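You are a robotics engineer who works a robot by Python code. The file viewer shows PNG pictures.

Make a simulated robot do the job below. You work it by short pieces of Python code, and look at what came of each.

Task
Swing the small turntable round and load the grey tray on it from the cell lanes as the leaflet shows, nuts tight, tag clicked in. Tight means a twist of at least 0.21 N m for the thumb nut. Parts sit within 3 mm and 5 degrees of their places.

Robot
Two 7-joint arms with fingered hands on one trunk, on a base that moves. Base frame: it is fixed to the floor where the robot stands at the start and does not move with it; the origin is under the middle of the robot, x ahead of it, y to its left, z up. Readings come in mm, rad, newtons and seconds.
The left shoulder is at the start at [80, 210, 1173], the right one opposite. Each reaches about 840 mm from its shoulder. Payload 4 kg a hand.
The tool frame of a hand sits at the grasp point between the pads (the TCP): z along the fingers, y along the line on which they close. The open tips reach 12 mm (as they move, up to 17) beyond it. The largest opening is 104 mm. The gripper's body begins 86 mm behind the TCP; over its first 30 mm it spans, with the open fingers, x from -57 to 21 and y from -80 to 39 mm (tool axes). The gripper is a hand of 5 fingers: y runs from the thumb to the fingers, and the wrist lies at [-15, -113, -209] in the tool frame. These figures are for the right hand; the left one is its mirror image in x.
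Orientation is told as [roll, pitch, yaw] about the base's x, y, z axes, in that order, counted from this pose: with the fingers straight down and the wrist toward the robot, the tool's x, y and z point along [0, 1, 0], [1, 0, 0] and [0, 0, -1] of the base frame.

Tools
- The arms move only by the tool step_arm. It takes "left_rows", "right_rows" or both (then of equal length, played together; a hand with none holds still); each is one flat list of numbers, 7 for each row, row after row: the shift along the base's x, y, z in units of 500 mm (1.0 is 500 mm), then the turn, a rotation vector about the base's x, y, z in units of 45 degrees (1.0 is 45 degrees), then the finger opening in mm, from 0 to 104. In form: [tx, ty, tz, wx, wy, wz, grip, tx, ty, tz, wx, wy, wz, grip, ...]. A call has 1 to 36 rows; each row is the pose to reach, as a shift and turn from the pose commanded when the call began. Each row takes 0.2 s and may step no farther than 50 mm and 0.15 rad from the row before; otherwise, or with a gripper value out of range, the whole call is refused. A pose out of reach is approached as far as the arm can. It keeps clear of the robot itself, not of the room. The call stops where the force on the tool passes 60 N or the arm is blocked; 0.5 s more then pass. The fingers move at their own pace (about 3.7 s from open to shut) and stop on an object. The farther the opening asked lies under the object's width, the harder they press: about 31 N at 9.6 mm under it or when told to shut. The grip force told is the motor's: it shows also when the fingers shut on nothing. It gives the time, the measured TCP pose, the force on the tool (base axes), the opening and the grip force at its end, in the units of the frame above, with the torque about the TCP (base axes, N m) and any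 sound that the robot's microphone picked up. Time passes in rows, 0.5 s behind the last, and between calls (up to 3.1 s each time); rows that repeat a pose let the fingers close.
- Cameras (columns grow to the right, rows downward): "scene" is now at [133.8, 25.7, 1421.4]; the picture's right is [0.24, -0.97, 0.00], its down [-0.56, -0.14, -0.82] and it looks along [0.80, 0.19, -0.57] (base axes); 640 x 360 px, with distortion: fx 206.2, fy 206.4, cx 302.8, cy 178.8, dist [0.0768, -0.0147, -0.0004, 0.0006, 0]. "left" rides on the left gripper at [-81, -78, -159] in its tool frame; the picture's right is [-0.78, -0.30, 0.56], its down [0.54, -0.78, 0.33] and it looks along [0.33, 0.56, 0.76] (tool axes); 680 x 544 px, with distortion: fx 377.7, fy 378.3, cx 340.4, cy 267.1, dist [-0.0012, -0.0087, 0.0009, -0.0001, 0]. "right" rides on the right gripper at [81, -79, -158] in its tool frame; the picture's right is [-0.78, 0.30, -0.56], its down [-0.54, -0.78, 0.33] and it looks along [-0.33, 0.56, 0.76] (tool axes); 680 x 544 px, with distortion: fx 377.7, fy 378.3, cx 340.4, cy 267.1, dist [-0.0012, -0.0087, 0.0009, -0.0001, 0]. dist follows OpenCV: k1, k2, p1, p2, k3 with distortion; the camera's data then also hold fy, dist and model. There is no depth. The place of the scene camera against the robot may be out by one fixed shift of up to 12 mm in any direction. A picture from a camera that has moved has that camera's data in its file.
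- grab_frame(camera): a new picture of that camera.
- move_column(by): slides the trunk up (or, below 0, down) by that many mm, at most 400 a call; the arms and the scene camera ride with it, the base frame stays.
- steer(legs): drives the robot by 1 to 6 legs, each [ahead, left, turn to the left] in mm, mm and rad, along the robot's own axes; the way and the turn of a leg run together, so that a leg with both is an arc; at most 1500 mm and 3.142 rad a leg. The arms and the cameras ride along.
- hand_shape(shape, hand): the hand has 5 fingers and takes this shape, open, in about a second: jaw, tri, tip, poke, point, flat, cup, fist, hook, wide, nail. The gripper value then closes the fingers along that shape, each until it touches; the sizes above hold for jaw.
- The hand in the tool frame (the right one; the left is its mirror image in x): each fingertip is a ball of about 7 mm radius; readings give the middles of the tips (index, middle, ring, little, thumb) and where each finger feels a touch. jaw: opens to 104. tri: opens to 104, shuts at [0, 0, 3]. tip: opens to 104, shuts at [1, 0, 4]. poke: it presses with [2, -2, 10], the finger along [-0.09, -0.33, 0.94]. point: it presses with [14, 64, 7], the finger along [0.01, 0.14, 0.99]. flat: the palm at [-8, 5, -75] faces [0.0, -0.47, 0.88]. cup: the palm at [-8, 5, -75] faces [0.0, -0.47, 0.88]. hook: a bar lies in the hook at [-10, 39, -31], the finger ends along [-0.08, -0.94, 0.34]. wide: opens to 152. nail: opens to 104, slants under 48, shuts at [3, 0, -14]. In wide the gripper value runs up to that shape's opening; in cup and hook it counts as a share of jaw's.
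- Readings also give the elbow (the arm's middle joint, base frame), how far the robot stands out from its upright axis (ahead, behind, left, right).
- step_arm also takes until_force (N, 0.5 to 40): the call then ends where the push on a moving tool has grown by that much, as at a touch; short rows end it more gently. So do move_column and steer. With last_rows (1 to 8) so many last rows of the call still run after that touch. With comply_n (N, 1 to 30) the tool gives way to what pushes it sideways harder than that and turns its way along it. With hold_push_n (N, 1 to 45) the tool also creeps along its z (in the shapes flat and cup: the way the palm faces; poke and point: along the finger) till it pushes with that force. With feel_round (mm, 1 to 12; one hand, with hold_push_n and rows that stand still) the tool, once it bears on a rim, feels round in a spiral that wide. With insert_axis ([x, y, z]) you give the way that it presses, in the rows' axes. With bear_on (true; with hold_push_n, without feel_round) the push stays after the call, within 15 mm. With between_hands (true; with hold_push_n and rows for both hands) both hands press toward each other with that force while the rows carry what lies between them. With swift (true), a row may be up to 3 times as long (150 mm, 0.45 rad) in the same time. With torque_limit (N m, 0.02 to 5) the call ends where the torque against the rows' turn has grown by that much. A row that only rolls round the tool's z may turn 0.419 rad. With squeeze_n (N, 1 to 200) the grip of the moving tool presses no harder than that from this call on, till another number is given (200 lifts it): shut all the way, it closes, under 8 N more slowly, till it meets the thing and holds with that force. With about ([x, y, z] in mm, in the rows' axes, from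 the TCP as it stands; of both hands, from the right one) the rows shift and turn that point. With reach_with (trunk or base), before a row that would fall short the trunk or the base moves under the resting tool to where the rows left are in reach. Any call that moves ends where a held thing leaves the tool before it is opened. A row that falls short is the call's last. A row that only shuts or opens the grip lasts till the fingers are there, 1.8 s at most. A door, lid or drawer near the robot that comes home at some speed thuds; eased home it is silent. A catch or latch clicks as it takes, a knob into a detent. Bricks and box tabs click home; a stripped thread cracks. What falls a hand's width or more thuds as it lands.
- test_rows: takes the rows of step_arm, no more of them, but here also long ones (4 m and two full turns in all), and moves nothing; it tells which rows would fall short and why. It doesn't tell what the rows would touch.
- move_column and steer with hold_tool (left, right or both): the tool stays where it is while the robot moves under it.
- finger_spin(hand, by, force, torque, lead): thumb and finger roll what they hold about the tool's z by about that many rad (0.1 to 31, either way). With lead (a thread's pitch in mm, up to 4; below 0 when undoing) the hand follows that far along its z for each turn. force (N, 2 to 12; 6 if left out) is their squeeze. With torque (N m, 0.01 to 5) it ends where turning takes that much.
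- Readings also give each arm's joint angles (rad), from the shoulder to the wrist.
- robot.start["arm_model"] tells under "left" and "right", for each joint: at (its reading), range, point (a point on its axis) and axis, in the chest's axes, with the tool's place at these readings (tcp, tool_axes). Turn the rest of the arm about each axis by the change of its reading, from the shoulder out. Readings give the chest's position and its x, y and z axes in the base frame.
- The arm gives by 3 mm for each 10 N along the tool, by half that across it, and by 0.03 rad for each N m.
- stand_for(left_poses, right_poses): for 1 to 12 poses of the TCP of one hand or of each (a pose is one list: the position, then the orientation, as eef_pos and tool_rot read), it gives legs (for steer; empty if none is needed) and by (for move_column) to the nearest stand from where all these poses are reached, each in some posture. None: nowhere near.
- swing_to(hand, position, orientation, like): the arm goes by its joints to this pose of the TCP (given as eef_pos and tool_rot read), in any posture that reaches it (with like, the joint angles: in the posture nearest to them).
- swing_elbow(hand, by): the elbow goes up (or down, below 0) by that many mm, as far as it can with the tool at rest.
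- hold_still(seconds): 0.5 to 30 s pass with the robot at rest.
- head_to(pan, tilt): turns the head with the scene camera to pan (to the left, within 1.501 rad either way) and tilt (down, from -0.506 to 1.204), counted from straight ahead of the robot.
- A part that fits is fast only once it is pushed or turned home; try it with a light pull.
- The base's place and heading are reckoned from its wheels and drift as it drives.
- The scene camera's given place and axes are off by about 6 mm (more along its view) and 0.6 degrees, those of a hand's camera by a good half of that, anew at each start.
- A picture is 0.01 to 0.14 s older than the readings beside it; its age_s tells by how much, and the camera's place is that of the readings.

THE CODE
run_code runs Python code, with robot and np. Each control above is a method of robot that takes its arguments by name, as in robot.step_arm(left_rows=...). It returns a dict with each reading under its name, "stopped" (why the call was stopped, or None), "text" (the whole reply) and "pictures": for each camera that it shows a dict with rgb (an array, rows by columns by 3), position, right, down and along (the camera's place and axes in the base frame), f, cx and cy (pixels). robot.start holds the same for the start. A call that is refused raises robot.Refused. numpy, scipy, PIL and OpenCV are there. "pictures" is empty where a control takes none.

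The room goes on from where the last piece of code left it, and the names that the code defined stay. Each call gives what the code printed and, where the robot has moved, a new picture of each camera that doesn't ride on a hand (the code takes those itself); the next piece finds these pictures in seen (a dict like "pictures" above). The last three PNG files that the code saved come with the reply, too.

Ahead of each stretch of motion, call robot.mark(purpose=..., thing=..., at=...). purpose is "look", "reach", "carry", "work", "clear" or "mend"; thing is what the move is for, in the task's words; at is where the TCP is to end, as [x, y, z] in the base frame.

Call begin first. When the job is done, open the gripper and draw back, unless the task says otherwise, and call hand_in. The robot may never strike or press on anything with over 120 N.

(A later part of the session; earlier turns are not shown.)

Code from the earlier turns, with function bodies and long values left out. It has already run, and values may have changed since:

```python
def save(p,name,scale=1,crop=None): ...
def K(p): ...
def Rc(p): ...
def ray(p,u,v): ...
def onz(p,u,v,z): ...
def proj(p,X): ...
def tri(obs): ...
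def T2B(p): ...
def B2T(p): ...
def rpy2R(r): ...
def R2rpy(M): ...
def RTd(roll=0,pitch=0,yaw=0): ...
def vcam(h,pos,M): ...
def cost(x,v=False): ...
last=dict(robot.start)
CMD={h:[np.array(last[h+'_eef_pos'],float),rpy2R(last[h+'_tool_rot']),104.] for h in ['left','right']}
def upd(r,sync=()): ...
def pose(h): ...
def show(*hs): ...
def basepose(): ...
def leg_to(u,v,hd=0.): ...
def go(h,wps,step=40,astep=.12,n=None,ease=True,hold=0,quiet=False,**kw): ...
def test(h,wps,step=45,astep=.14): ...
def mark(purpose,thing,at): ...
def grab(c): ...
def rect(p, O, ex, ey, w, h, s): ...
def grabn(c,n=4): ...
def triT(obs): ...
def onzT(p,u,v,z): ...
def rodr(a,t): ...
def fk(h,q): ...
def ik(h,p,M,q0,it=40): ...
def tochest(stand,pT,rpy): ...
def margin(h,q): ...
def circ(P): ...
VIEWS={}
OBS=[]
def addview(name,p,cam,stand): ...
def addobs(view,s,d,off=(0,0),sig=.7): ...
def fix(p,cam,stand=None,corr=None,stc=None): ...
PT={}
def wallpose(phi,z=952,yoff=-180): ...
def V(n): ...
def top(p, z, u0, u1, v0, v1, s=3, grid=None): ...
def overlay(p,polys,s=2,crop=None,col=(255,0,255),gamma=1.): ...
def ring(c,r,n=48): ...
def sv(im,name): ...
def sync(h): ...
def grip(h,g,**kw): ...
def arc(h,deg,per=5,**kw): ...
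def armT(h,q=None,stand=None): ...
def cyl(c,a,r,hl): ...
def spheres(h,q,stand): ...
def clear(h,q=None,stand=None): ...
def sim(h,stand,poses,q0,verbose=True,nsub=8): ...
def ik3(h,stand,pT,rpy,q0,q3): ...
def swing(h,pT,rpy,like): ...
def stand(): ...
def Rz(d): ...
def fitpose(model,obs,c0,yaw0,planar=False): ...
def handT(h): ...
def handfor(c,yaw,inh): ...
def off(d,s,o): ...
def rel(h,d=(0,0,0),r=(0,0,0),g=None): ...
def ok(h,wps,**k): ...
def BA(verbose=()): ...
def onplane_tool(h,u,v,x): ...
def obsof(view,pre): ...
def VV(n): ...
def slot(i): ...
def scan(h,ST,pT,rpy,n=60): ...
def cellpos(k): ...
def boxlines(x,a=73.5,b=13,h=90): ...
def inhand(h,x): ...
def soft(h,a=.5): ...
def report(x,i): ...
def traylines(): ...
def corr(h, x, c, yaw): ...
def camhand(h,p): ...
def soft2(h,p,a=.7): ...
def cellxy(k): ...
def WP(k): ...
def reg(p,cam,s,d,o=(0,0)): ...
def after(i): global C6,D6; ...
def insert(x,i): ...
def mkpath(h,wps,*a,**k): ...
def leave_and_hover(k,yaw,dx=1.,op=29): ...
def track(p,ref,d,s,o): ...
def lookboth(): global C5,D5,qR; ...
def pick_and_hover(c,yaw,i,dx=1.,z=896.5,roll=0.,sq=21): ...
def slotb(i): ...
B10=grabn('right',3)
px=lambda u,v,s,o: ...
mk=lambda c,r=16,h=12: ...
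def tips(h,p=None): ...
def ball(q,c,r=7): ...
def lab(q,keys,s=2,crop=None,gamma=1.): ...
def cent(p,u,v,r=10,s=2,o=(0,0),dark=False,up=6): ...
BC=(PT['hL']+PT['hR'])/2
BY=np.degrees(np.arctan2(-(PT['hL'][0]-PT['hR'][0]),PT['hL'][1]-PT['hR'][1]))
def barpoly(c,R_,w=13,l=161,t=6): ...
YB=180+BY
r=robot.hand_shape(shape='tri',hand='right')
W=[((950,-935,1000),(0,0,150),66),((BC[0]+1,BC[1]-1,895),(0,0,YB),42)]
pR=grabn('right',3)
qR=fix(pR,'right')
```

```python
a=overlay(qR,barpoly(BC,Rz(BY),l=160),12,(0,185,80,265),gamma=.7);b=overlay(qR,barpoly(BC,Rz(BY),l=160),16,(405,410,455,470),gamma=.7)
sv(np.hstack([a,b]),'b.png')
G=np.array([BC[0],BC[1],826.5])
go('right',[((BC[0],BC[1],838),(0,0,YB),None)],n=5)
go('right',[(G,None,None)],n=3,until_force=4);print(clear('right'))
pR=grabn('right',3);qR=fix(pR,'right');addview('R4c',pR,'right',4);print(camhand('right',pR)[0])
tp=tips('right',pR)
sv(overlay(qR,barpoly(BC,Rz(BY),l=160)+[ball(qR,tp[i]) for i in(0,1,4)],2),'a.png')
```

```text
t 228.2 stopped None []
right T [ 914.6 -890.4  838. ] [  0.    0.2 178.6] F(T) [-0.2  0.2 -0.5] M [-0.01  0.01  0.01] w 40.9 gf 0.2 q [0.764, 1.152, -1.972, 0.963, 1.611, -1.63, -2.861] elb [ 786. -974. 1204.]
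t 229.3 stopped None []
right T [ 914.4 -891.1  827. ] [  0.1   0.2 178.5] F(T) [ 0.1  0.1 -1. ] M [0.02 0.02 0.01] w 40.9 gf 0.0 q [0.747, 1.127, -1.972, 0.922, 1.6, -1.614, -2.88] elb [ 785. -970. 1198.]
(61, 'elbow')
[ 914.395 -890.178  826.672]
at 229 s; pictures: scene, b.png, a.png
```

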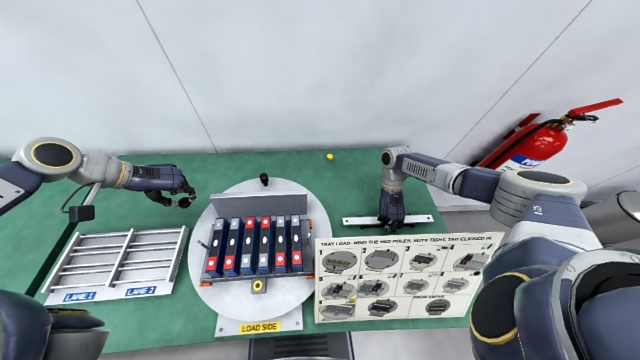

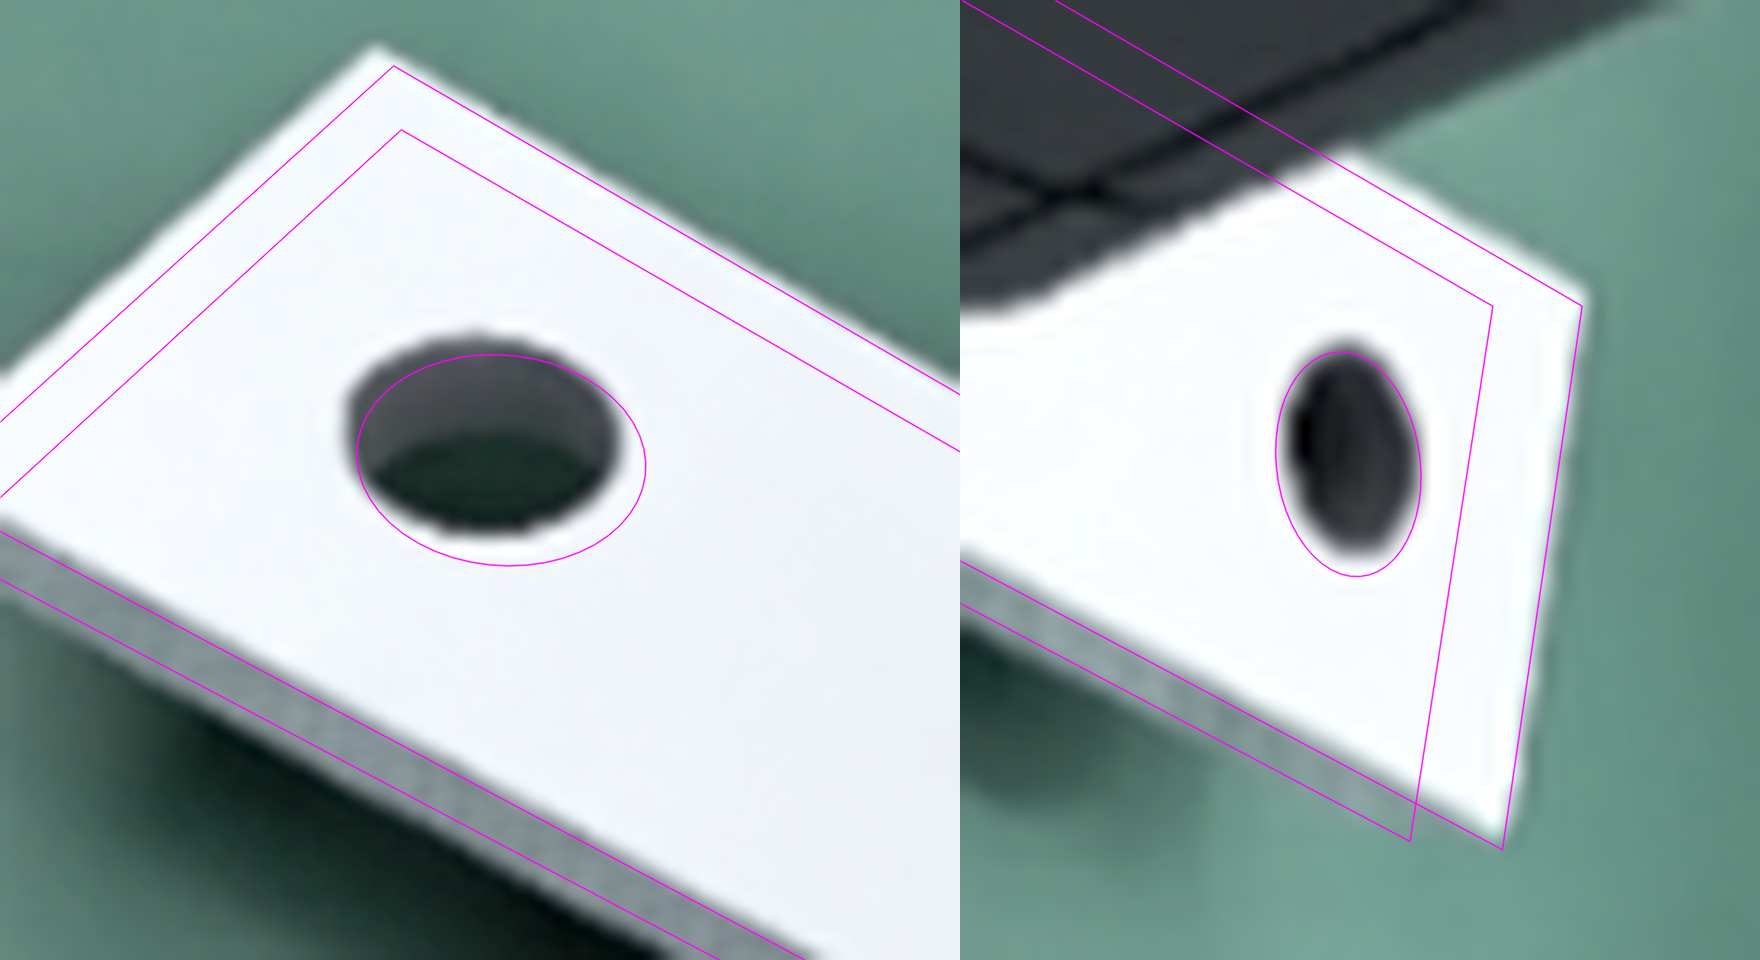

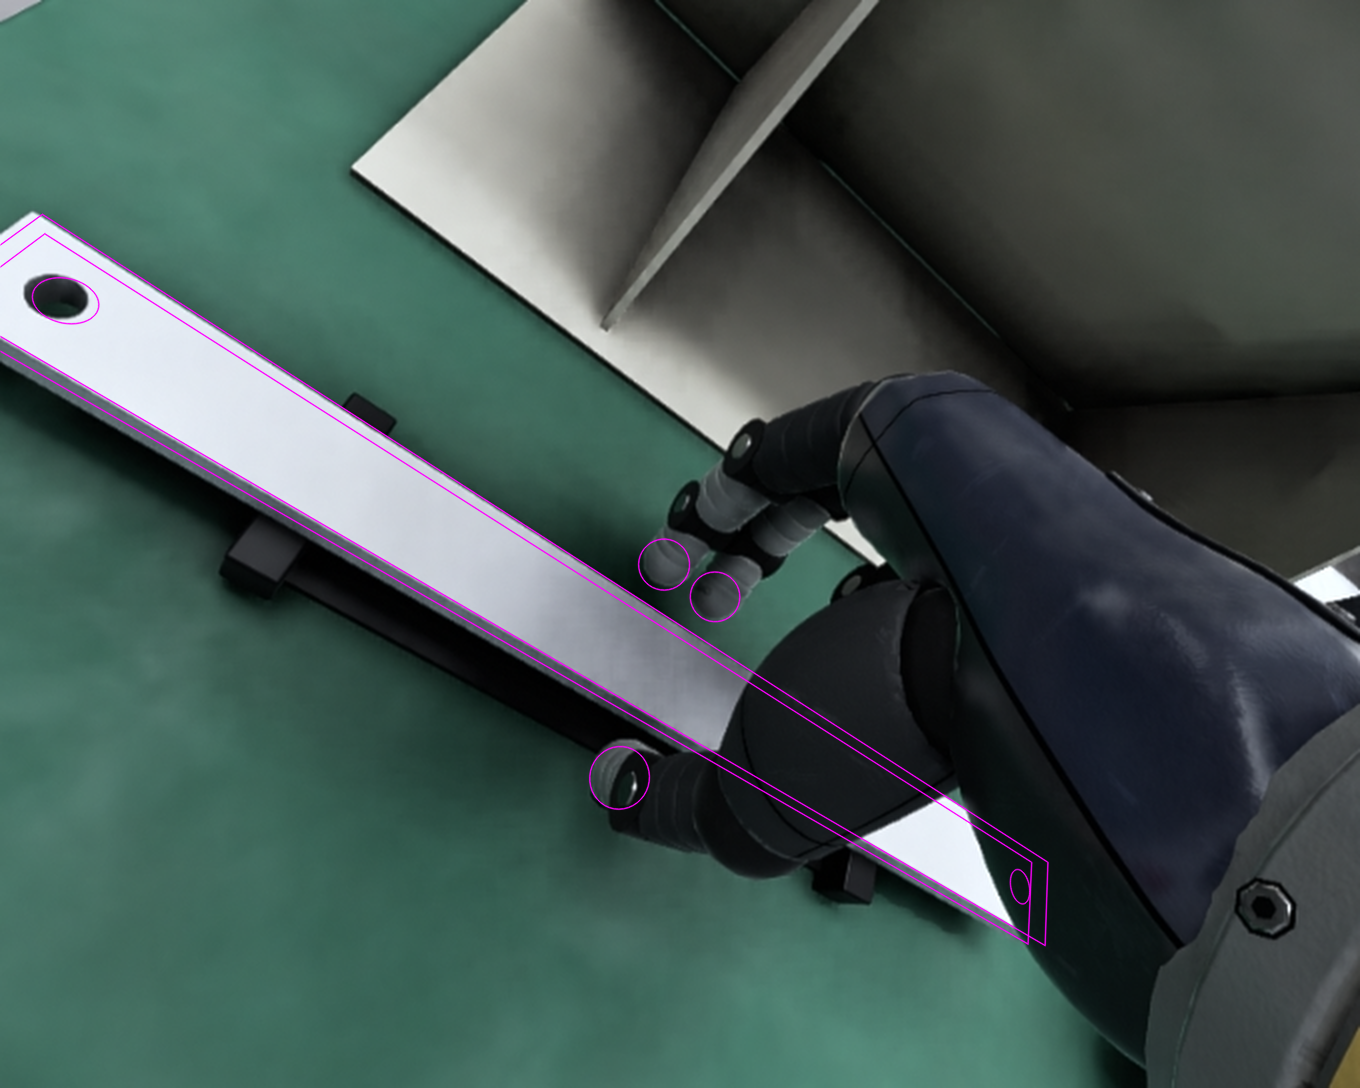

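```python
addobs('R4b',12,{'hR':(484,435)},(0,185),.4);addobs('R4b',16,{'hL':(1351-960,448)},(405,410),.4)
addobs('R4c',2,{'hR':(56,296)},sig=.5)
BA(('h','Tst'))
q=VV('R4c');hp,hM=camhand('right',pR)
# hole in the tool frame via the plain calibrated camera
d=B2T(q['position'])-B2T(qR['position']);print('view shift',d.round(2),'hand est',(hp+d).round(1))
BC=(PT['hL']+PT['hR'])/2;print(BC,np.linalg.norm(PT['hL']-PT['hR']))
```

```text
scene [ 2.4  1.9  1.  -2.   6.8 -1.6] +- [1.  1.4 1.3 1.6 1.3 1. ]
left [-2.7 -5.4 -1.8  2.7 -2.3 -4.6] +- [0.9 0.6 1.1 1.  1.  0.9]
right [ 0.7  2.8  0.3 -0.5  5.9 -4.3] +- [0.9 0.6 1.1 1.1 0.9 0.9]
hL [ 918.8 -744.8  826.4] [0.5 0.6 1.5]
hR [  911.6 -1037.3   825.6] [0.6 0.6 1.6]
TstL [ 826.3 -594.9  980.8] [0.5 0.7 1.4]
TstR [ 834.2 -304.6  978.8] [0.6 0.6 1.5]
rms 0.77 big [('A1', 'lfTL', [0.0, -3.5]), ('B5', 'lnFL', [-3.9, -0.0]), ('B8', 'v22', [-3.0, -0.1]), ('B8', 'TstR', [3.9, -1.1]), ('C5', 'TtrBR', [-5.6, -0.0]), ('C5', 'TtrFR', [1.9, 5.2]), ('N2', 'TtrFR', [-0.0, 4.2]), ('P2L', 'wTL', [3.0, 0.3])]
view shift [-0.12  0.56 -0.1 ] hand est [ 914.3 -889.6  826.6]
[ 915.194 -891.032  825.982] 292.6036950222843
at 229 s; pictures: none, as the robot has not moved
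```

```python
pR0=pR
go('right',[rel('right',(0,-.6,-.6),g=0)],n=1,hold=5,squeeze_n=18);print(last['right_fingertips'])
pR=grabn('right',3);qR=fix(pR,'right');F0=last.get('right_mean force');print(F0)
q=dict(VV('R4c'));q['rgb']=pR['rgb']
sv(overlay(q,barpoly(BC,Rz(BY),l=160,t=9),2),'a.png')
```

```text
t 231.8 stopped None []
right T [ 914.4 -891.3  826.8] [  0.    0.2 178.6] F(T) [0.  0.  0.5] M [ 0.03 -0.01  0.06] w 18.8 gf 18.1 q [0.749, 1.127, -1.972, 0.922, 1.6, -1.614, -2.882] elb [ 785. -970. 1198.]
   right_touch [[9.1, 11.4, 3.9], [-9.3, 11.5, 4.1], None, None, [-0.1, -14.1, 2.8]]
[[9.0, 16.1, 3.6], [-8.9, 15.6, 4.1], [-25.2, -5.0, -65.0], [-36.6, -5.4, -69.8], [0.3, -19.1, 3.3]]
[0.06, -0.31, -0.08]
at 232 s; pictures: scene, a.png
```

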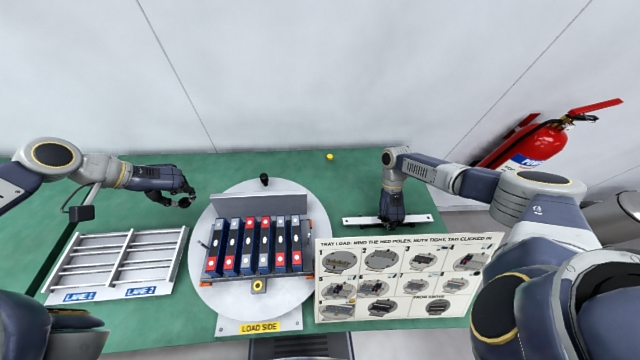

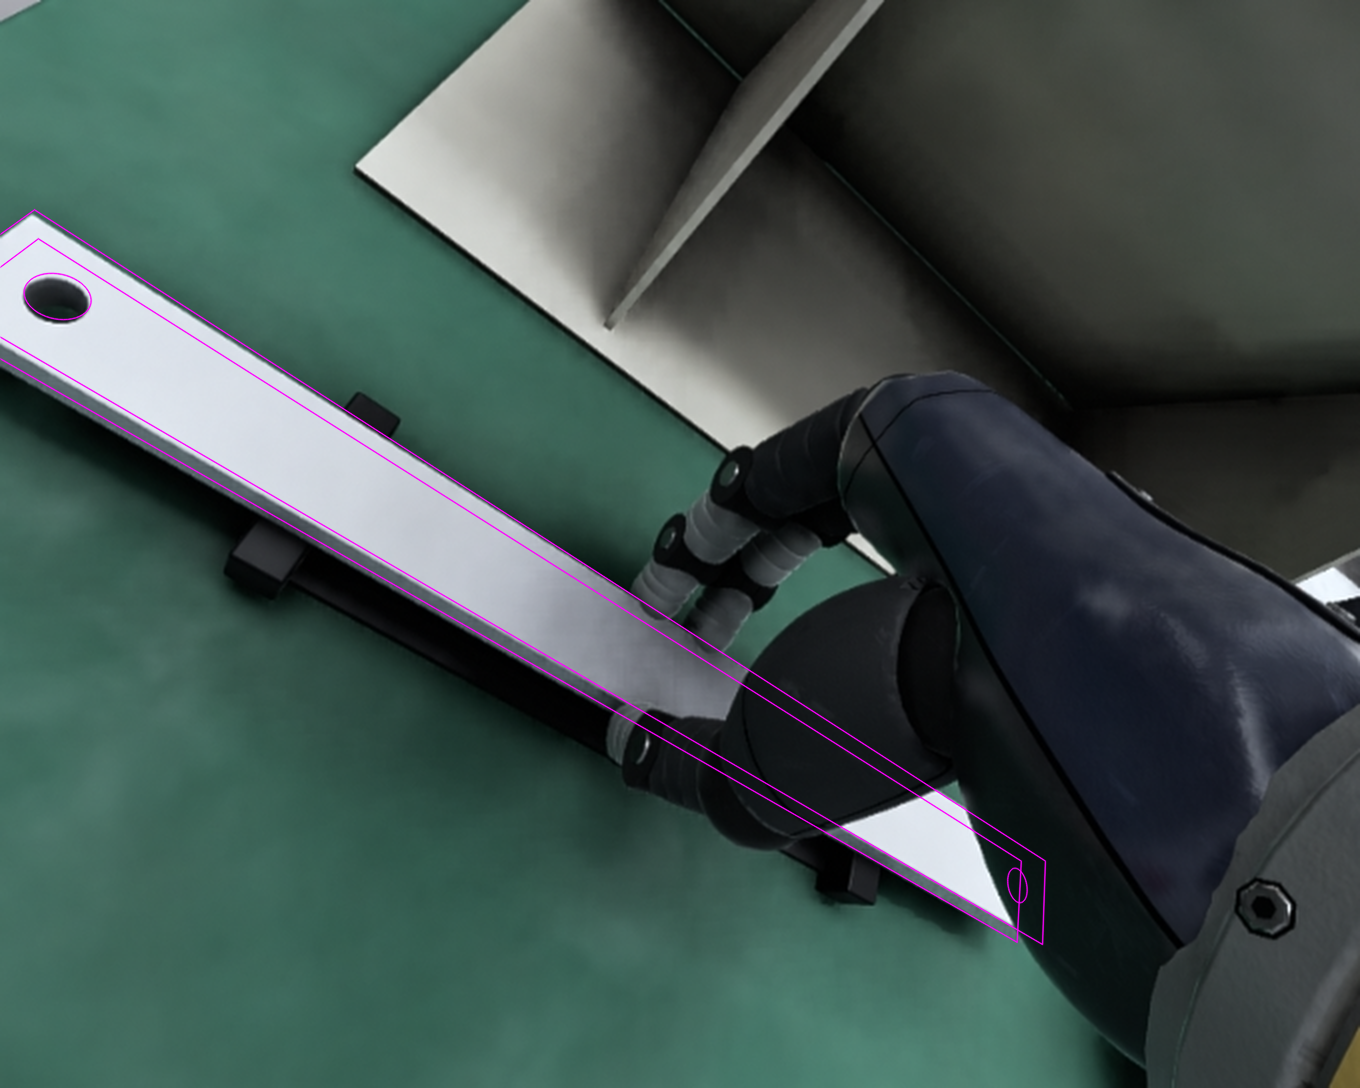

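```python
SC=(PT['TstL']+PT['TstR'])/2;print(SC)
pR1=pR
mark('carry','bar',(SC[0],SC[1],966))
W=[((BC[0],BC[1],850),(0,0,YB),None),((905,-880,935),(0,0,YB),None)]
W2=[((895,-820,1003),(0,0,YB),None),((872,-545,1006),(0,0,YB),None),((SC[0]-1,SC[1],997),(0,0,YB),None)]
sim('right',stand(),W+W2,last['right_joint angles']);ok('right',W+W2)
go('right',W,n=7,hold=0)
pR=grabn('right',3);q['rgb']=pR['rgb']
sv(overlay(q,barpoly(BC,Rz(BY),l=160,t=9),2),'a.png');print(last['right_fingertips'])
```

```text
[ 830.24  -449.718  979.781]
[ 915. -891.  850.] [  0.   0. 179.] err 0.000 m 0.14 [ 0.76  1.17 -1.96  0.97  1.62 -1.66 -2.86] elb [ 787. -976. 1209.] wr [1029. -879. 1059.] (63, 'elbow')
[ 905 -880  935] [  0.   0. 179.] err 0.001 m 0.23 [ 0.86  1.32 -1.89  1.25  1.7  -1.78 -2.71] elb [  773. -1004.  1252.] wr [1019. -868. 1144.] (77, 'elbow')
[ 895 -820 1003] [  0.   0. 179.] err 0.001 m 0.15 [ 0.82  1.41 -1.78  1.46  1.83 -1.86 -2.46] elb [  786. -1000.  1276.] wr [1009. -808. 1212.] (72, 'hand')
[ 872 -545 1006] [  0.   0. 179.] err 0.000 m 0.33 [ 0.08  1.33 -1.63  1.27  1.96 -1.68 -1.94] elb [ 891. -816. 1249.] wr [ 986. -533. 1215.] (50, 'hand')
[ 829. -450.  997.] [  0.   0. 179.] err 0.001 m 0.42 [-0.21  1.3  -1.6   1.13  1.97 -1.59 -1.82] elb [ 892. -732. 1242.] wr [ 943. -438. 1206.] (68, 'hand')
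t 233.7 stopped None []
right T [ 903.9 -880.8  937.6] [  0.1   0.3 178.5] F(T) [-0.2 -0.4 -1.2] M [0.02 0.03 0.01] w 18.9 gf 17.7 q [0.878, 1.337, -1.899, 1.281, 1.707, -1.772, -2.695] elb [  771. -1006.  1257.]
   right_touch [[7.2, 11.8, 3.8], [-9.2, 12.7, 4.3], None, None, [0.0, -14.4, 3.1]]
[[8.1, 16.4, 4.0], [-8.9, 15.6, 4.1], [-25.2, -5.0, -65.0], [-36.6, -5.4, -69.8], [0.3, -19.1, 3.3]]
at 234 s; pictures: scene, a.png
```

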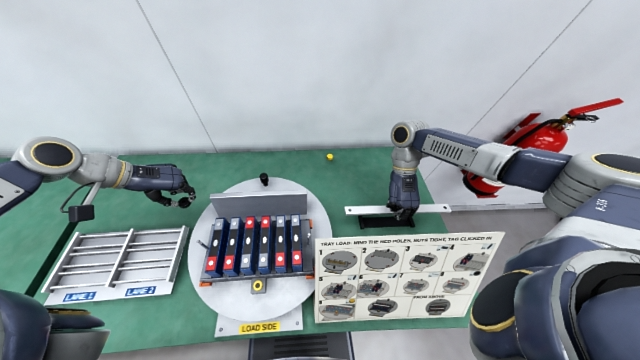

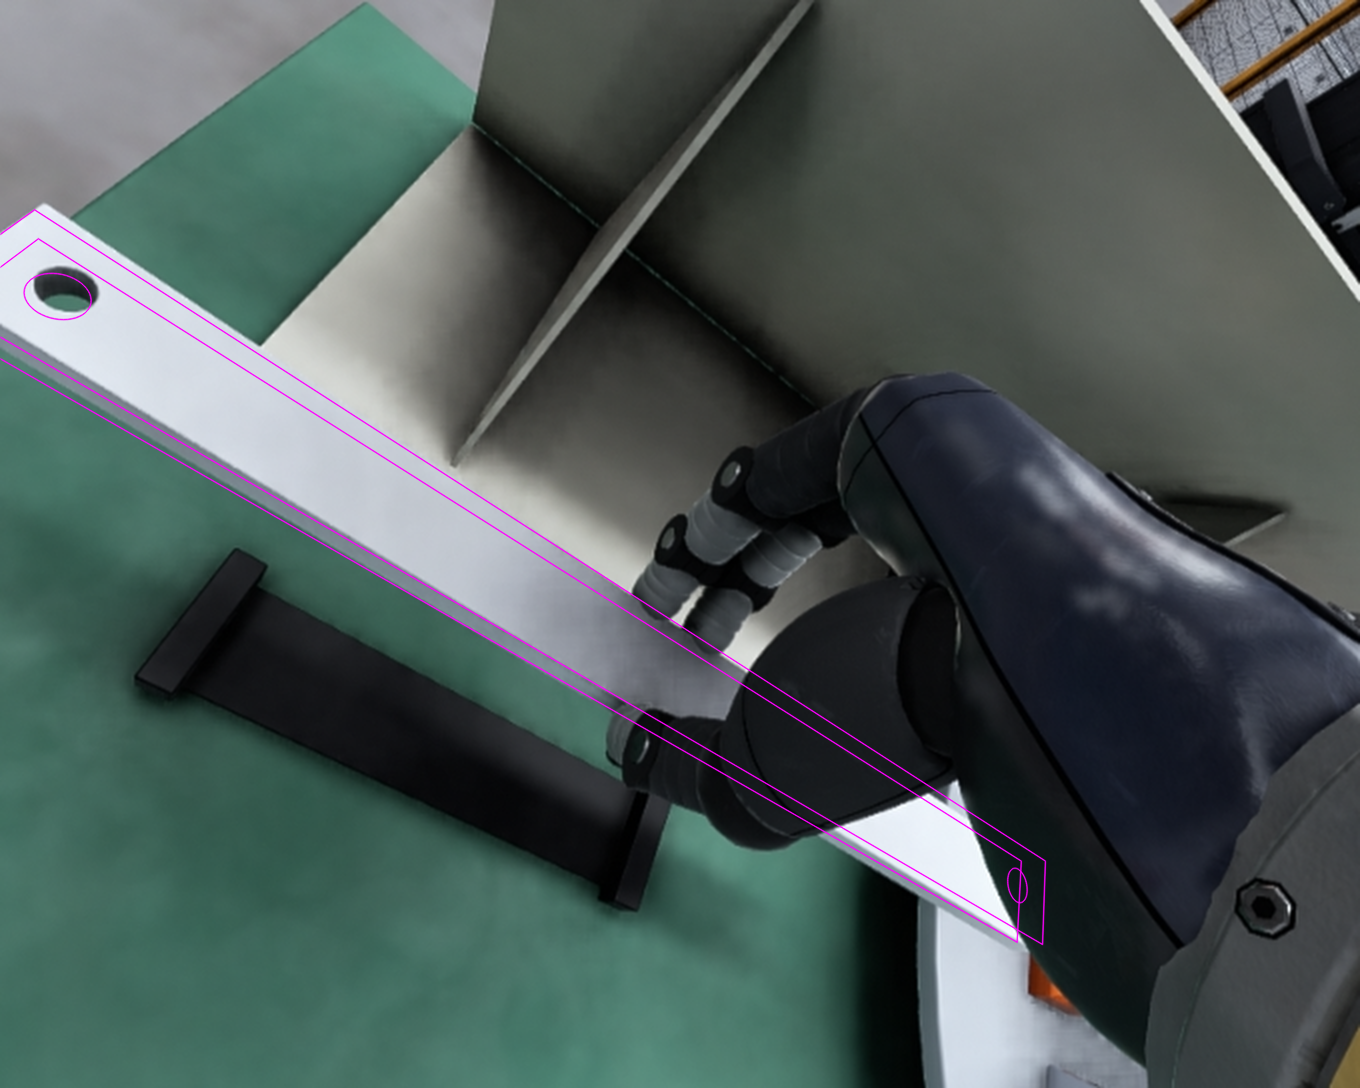

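```python
W2=[((895,-825,1003),(0,0,YB),None),((872,-550,1006),(0,0,YB),None),((SC[0]+17,SC[1],998),(0,0,YB),None)]
ok('right',W2);go('right',W2,step=32);print(clear('right'),last['right_fingertips'])
pR=grabn('right',4);pL=grabn('left',4);pS=grabn('scene',4)
save(pL,'a.png',2);save(pR,'b.png',2)
```

```text
t 237.4 stopped None []
right T [ 847.1 -448.8  997.7] [ -0.1   0.1 178.6] F(T) [ 0.6  0.8 -1.4] M [-0.01  0.02  0.  ] w 18.1 gf 18.2 q [-0.208, 1.337, -1.62, 1.089, 2.004, -1.597, -1.866] elb [ 895. -731. 1248.]
   right_touch [[9.6, 12.1, 3.5], [-9.2, 12.5, 3.3], None, None, [-0.8, -14.1, 3.4]]
(131, 'hand') [[9.3, 16.6, 4.4], [-8.9, 15.6, 4.1], [-25.2, -3.9, -64.9], [-36.6, -5.4, -69.8], [0.3, -19.1, 3.3]]
at 237 s; pictures: scene, a.png, b.png
```

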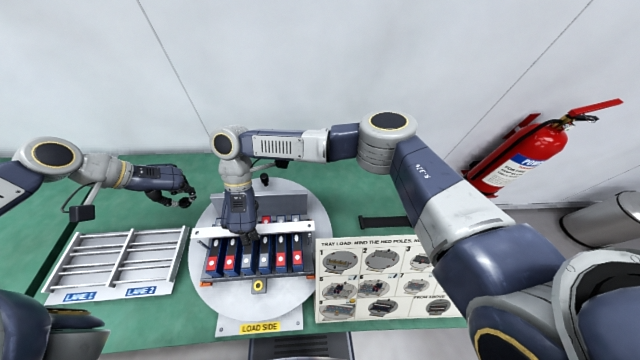

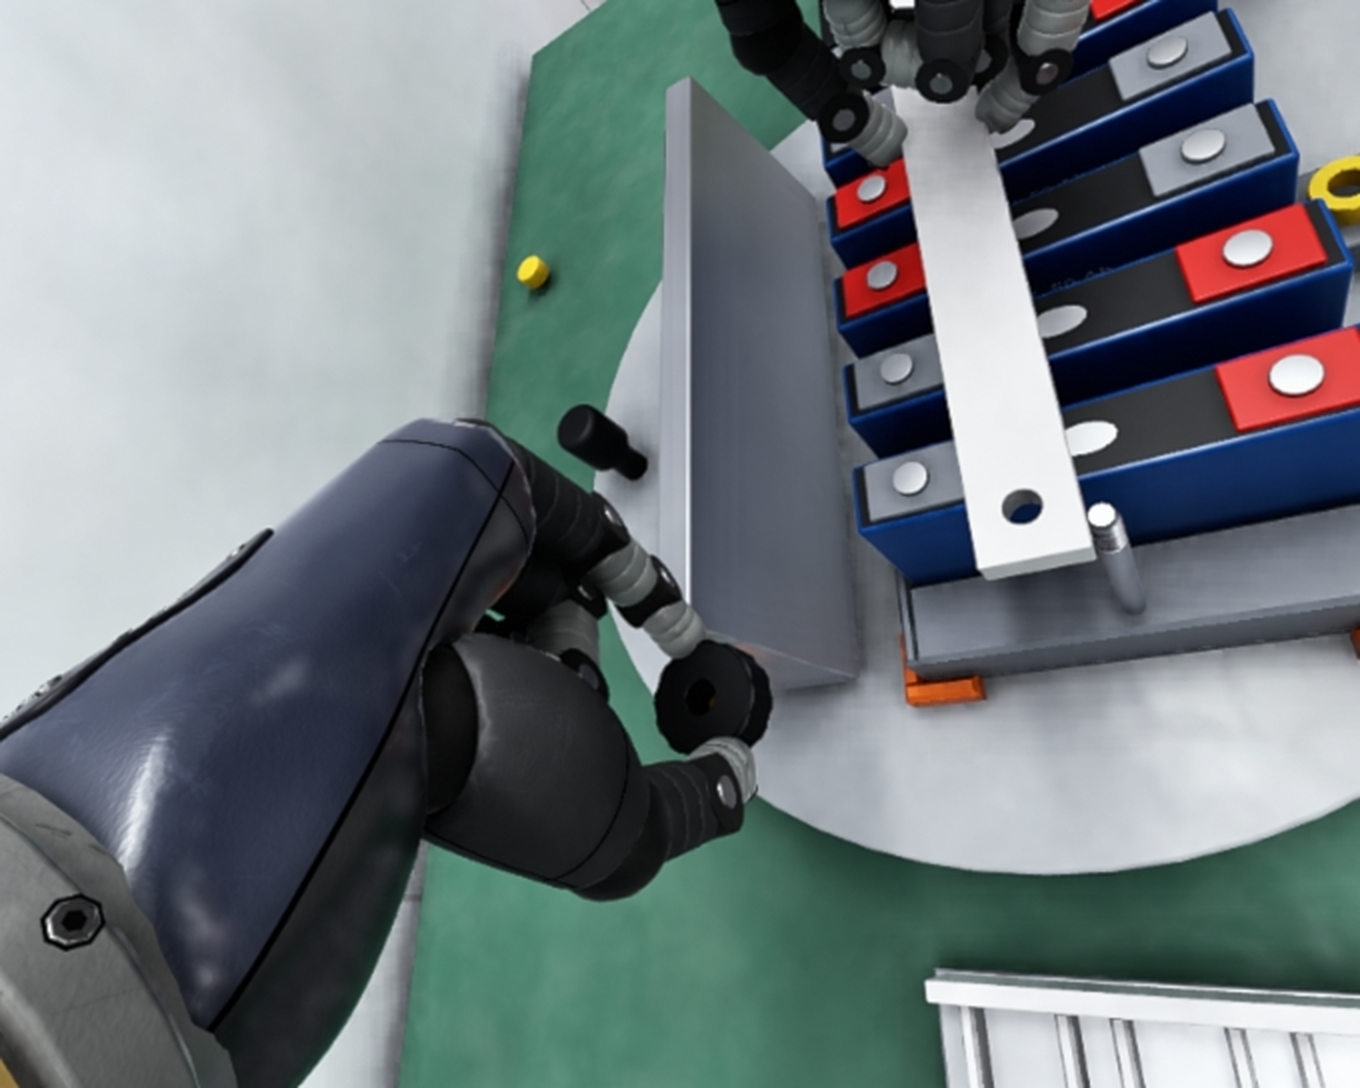

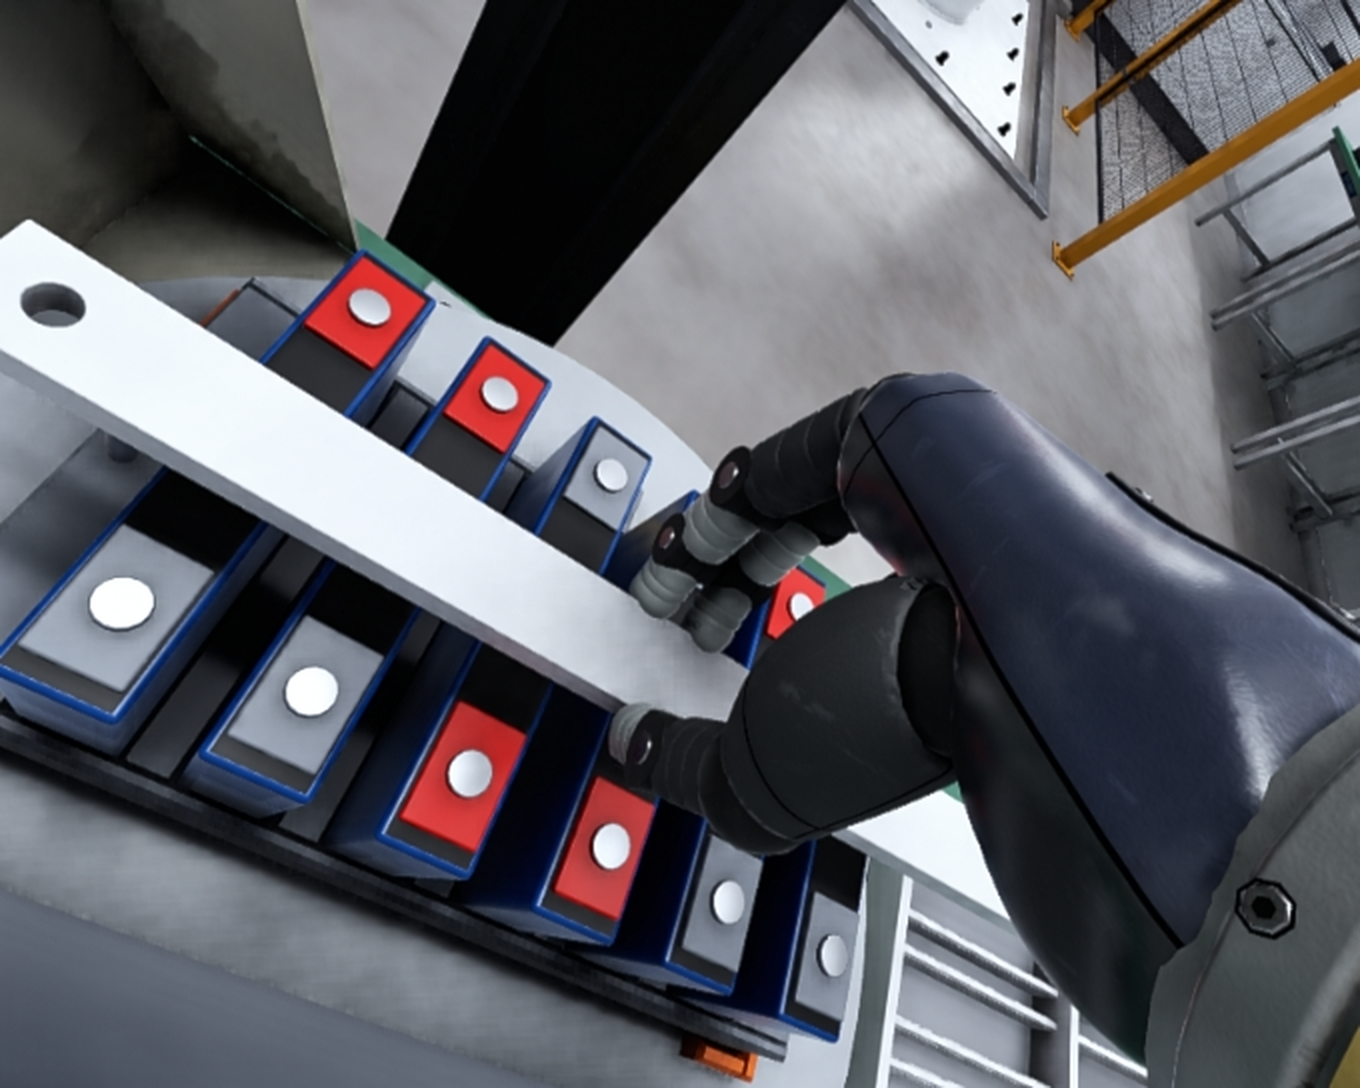

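```python
print([(k,v[1],v[2]) for k,v in VIEWS.items()])
cands=[(k,v) for k,v in list(globals().items()) if isinstance(v,dict) and 'rgb' in v and 'position' in v and v['rgb'].shape[0]==544]
print([(k,B2T(v['position']).round(0).tolist()) for k,v in cands])
print([o for o in OBS if o[1] in('TstL','TstR')])
```

```text
[('S', 'scene', 0), ('L', 'left', 0), ('R', 'right', 0), ('L1', 'left', 1), ('R1', 'right', 1), ('S2', 'scene', 1), ('LF1', 'right', 1), ('LF2', 'right', 1), ('P2s', 'scene', 1), ('P2R', 'right', 1), ('P2L', 'left', 1), ('P3s', 'scene', 2), ('P3L', 'left', 2), ('P3R', 'right', 2), ('A1', 'left', 2), ('A2', 'left', 2), ('A3', 'left', 2), ('A4', 'left', 2), ('S4', 'scene', 2), ('B1', 'right', 2), ('B2', 'right', 2), ('A5', 'left', 2), ('B5', 'right', 2), ('B8', 'right', 2), ('A8', 'left', 2), ('S6', 'scene', 2), ('A9', 'left', 3), ('B9', 'right', 3), ('S7', 'scene', 3), ('C1', 'left', 3), ('C5', 'left', 3), ('E4', 'left', 3), ('E5', 'left', 3), ('E6', 'left', 3), ('N1', 'left', 3), ('N2', 'left', 3), ('L4a', 'left', 4), ('R4a', 'right', 4), ('S4a', 'scene', 4), ('R4b', 'right', 4), ('R4c', 'right', 4)]
[('L', [461.0, 56.0, 1204.0]), ('R', [394.0, -161.0, 1216.0]), ('LF1', [491.0, -757.0, 1164.0]), ('LF2', [489.0, -959.0, 1162.0]), ('L1', [526.0, -260.0, 1203.0]), ('R1', [526.0, -485.0, 1215.0]), ('A1', [796.0, -249.0, 1287.0]), ('A2', [866.0, -363.0, 1166.0]), ('A3', [891.0, -528.0, 1115.0]), ('A4', [688.0, -206.0, 1306.0]), ('q', [992.0, -971.0, 986.0]), ('B1', [1080.0, -785.0, 1279.0]), ('B2', [1158.0, -816.0, 1051.0]), ('A5', [688.0, -204.0, 1222.0]), ('B3', [1159.0, -821.0, 989.0]), ('B4', [1161.0, -820.0, 1040.0]), ('B5', [753.0, -468.0, 1166.0]), ('B6', [738.0, -500.0, 1060.0]), ('A6', [688.0, -205.0, 1222.0]), ('A7', [688.0, -204.0, 1222.0]), ('B7', [738.0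, -498.0, 1043.0]), ('B8', [851.0, -860.0, 1268.0]), ('A8', [688.0, -206.0, 1222.0]), ('A9', [650.0, -39.0, 1224.0]), ('B9', [851.0, -863.0, 1267.0]), ('C1', [882.0, -2.0, 1099.0]), ('C2', [940.0, 128.0, 1054.0]), ('C3', [939.0, 128.0, 1142.0]), ('C4', [882.0, -1.0, 1162.0]), ('C5', [792.0, -478.0, 1162.0]), ('D5', [851.0, -866.0, 1267.0]), ('C6', [791.0, -474.0, 1117.0]), ('D6', [851.0, -865.0, 1267.0]), ('qL', [830.0, -222.0, 1186.0]), ('qR', [992.0, -972.0, 985.0]), ('C5b', [760.0, -289.0, 1148.0]), ('DREF', [852.0, -864.0, 1267.0]), ('B10', [852.0, -863.0, 1269.0]), ('pL', [829.0, -216.0, 1182.0]), ('pR', [922.0, -533.0, 1156.0]), ('pR0', [990.0, -974.0, 986.0]), ('pR1', [990.0, -974.0, 986.0])]
[('B8', 'TstL', 271.75, 160.25, 0.5), ('B8', 'TstR', 377.25, 65.25, 0.5), ('A8', 'TstR', 464.375, 198.625, 0.45), ('S6', 'TstR', np.float64(241.33009317508987), np.float64(227.39545200660172), 0.45), ('S6', 'TstL', np.float64(344.73468184792813), np.float64(223.06679128384363), 0.45), ('A9', 'TstR', 529.75, 5.75, 0.45), ('B9', 'TstL', 273.75, 160.75, 0.5), ('B9', 'TstR', 379.75, 66.75, 0.5), ('S7', 'TstL', 400.375, 207.875, 0.45), ('C5', 'TstR', 356.25, 431.75, 0.5), ('C5', 'TstL', 262.75, 114.25, 0.5), ('E4', 'TstL', 308.75, 199.75, 0.5), ('E5', 'TstL', 321.75, 244.75, 0.5), ('E6', 'TstL', 365.75, 288.75, 0.5), ('L4a', 'TstR', 552.75, 261.75, 0.7), ('R4a', 'TstL', 341.75, 27.75, 0.7), ('S4a', 'TstR', 197.875, 241.625, 0.7), ('S4a', 'TstL', 308.125, 234.875, 0.7)]
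at 237 s; pictures: none, as the robot has not moved
```

```python
save(B10,'a.png',4,(180,30,420,270))
a=overlay(fix(pL,'left'),[],8,(480,225,590,315));b=overlay(fix(pR,'right'),[],6,(0,120,100,240),gamma=.7)
sv(np.hstack([a,b]),'b.png');save(VIEWS['E6'][0],'c.png',2)
```

```text
at 237 s; pictures: a.png, b.png, c.png
```

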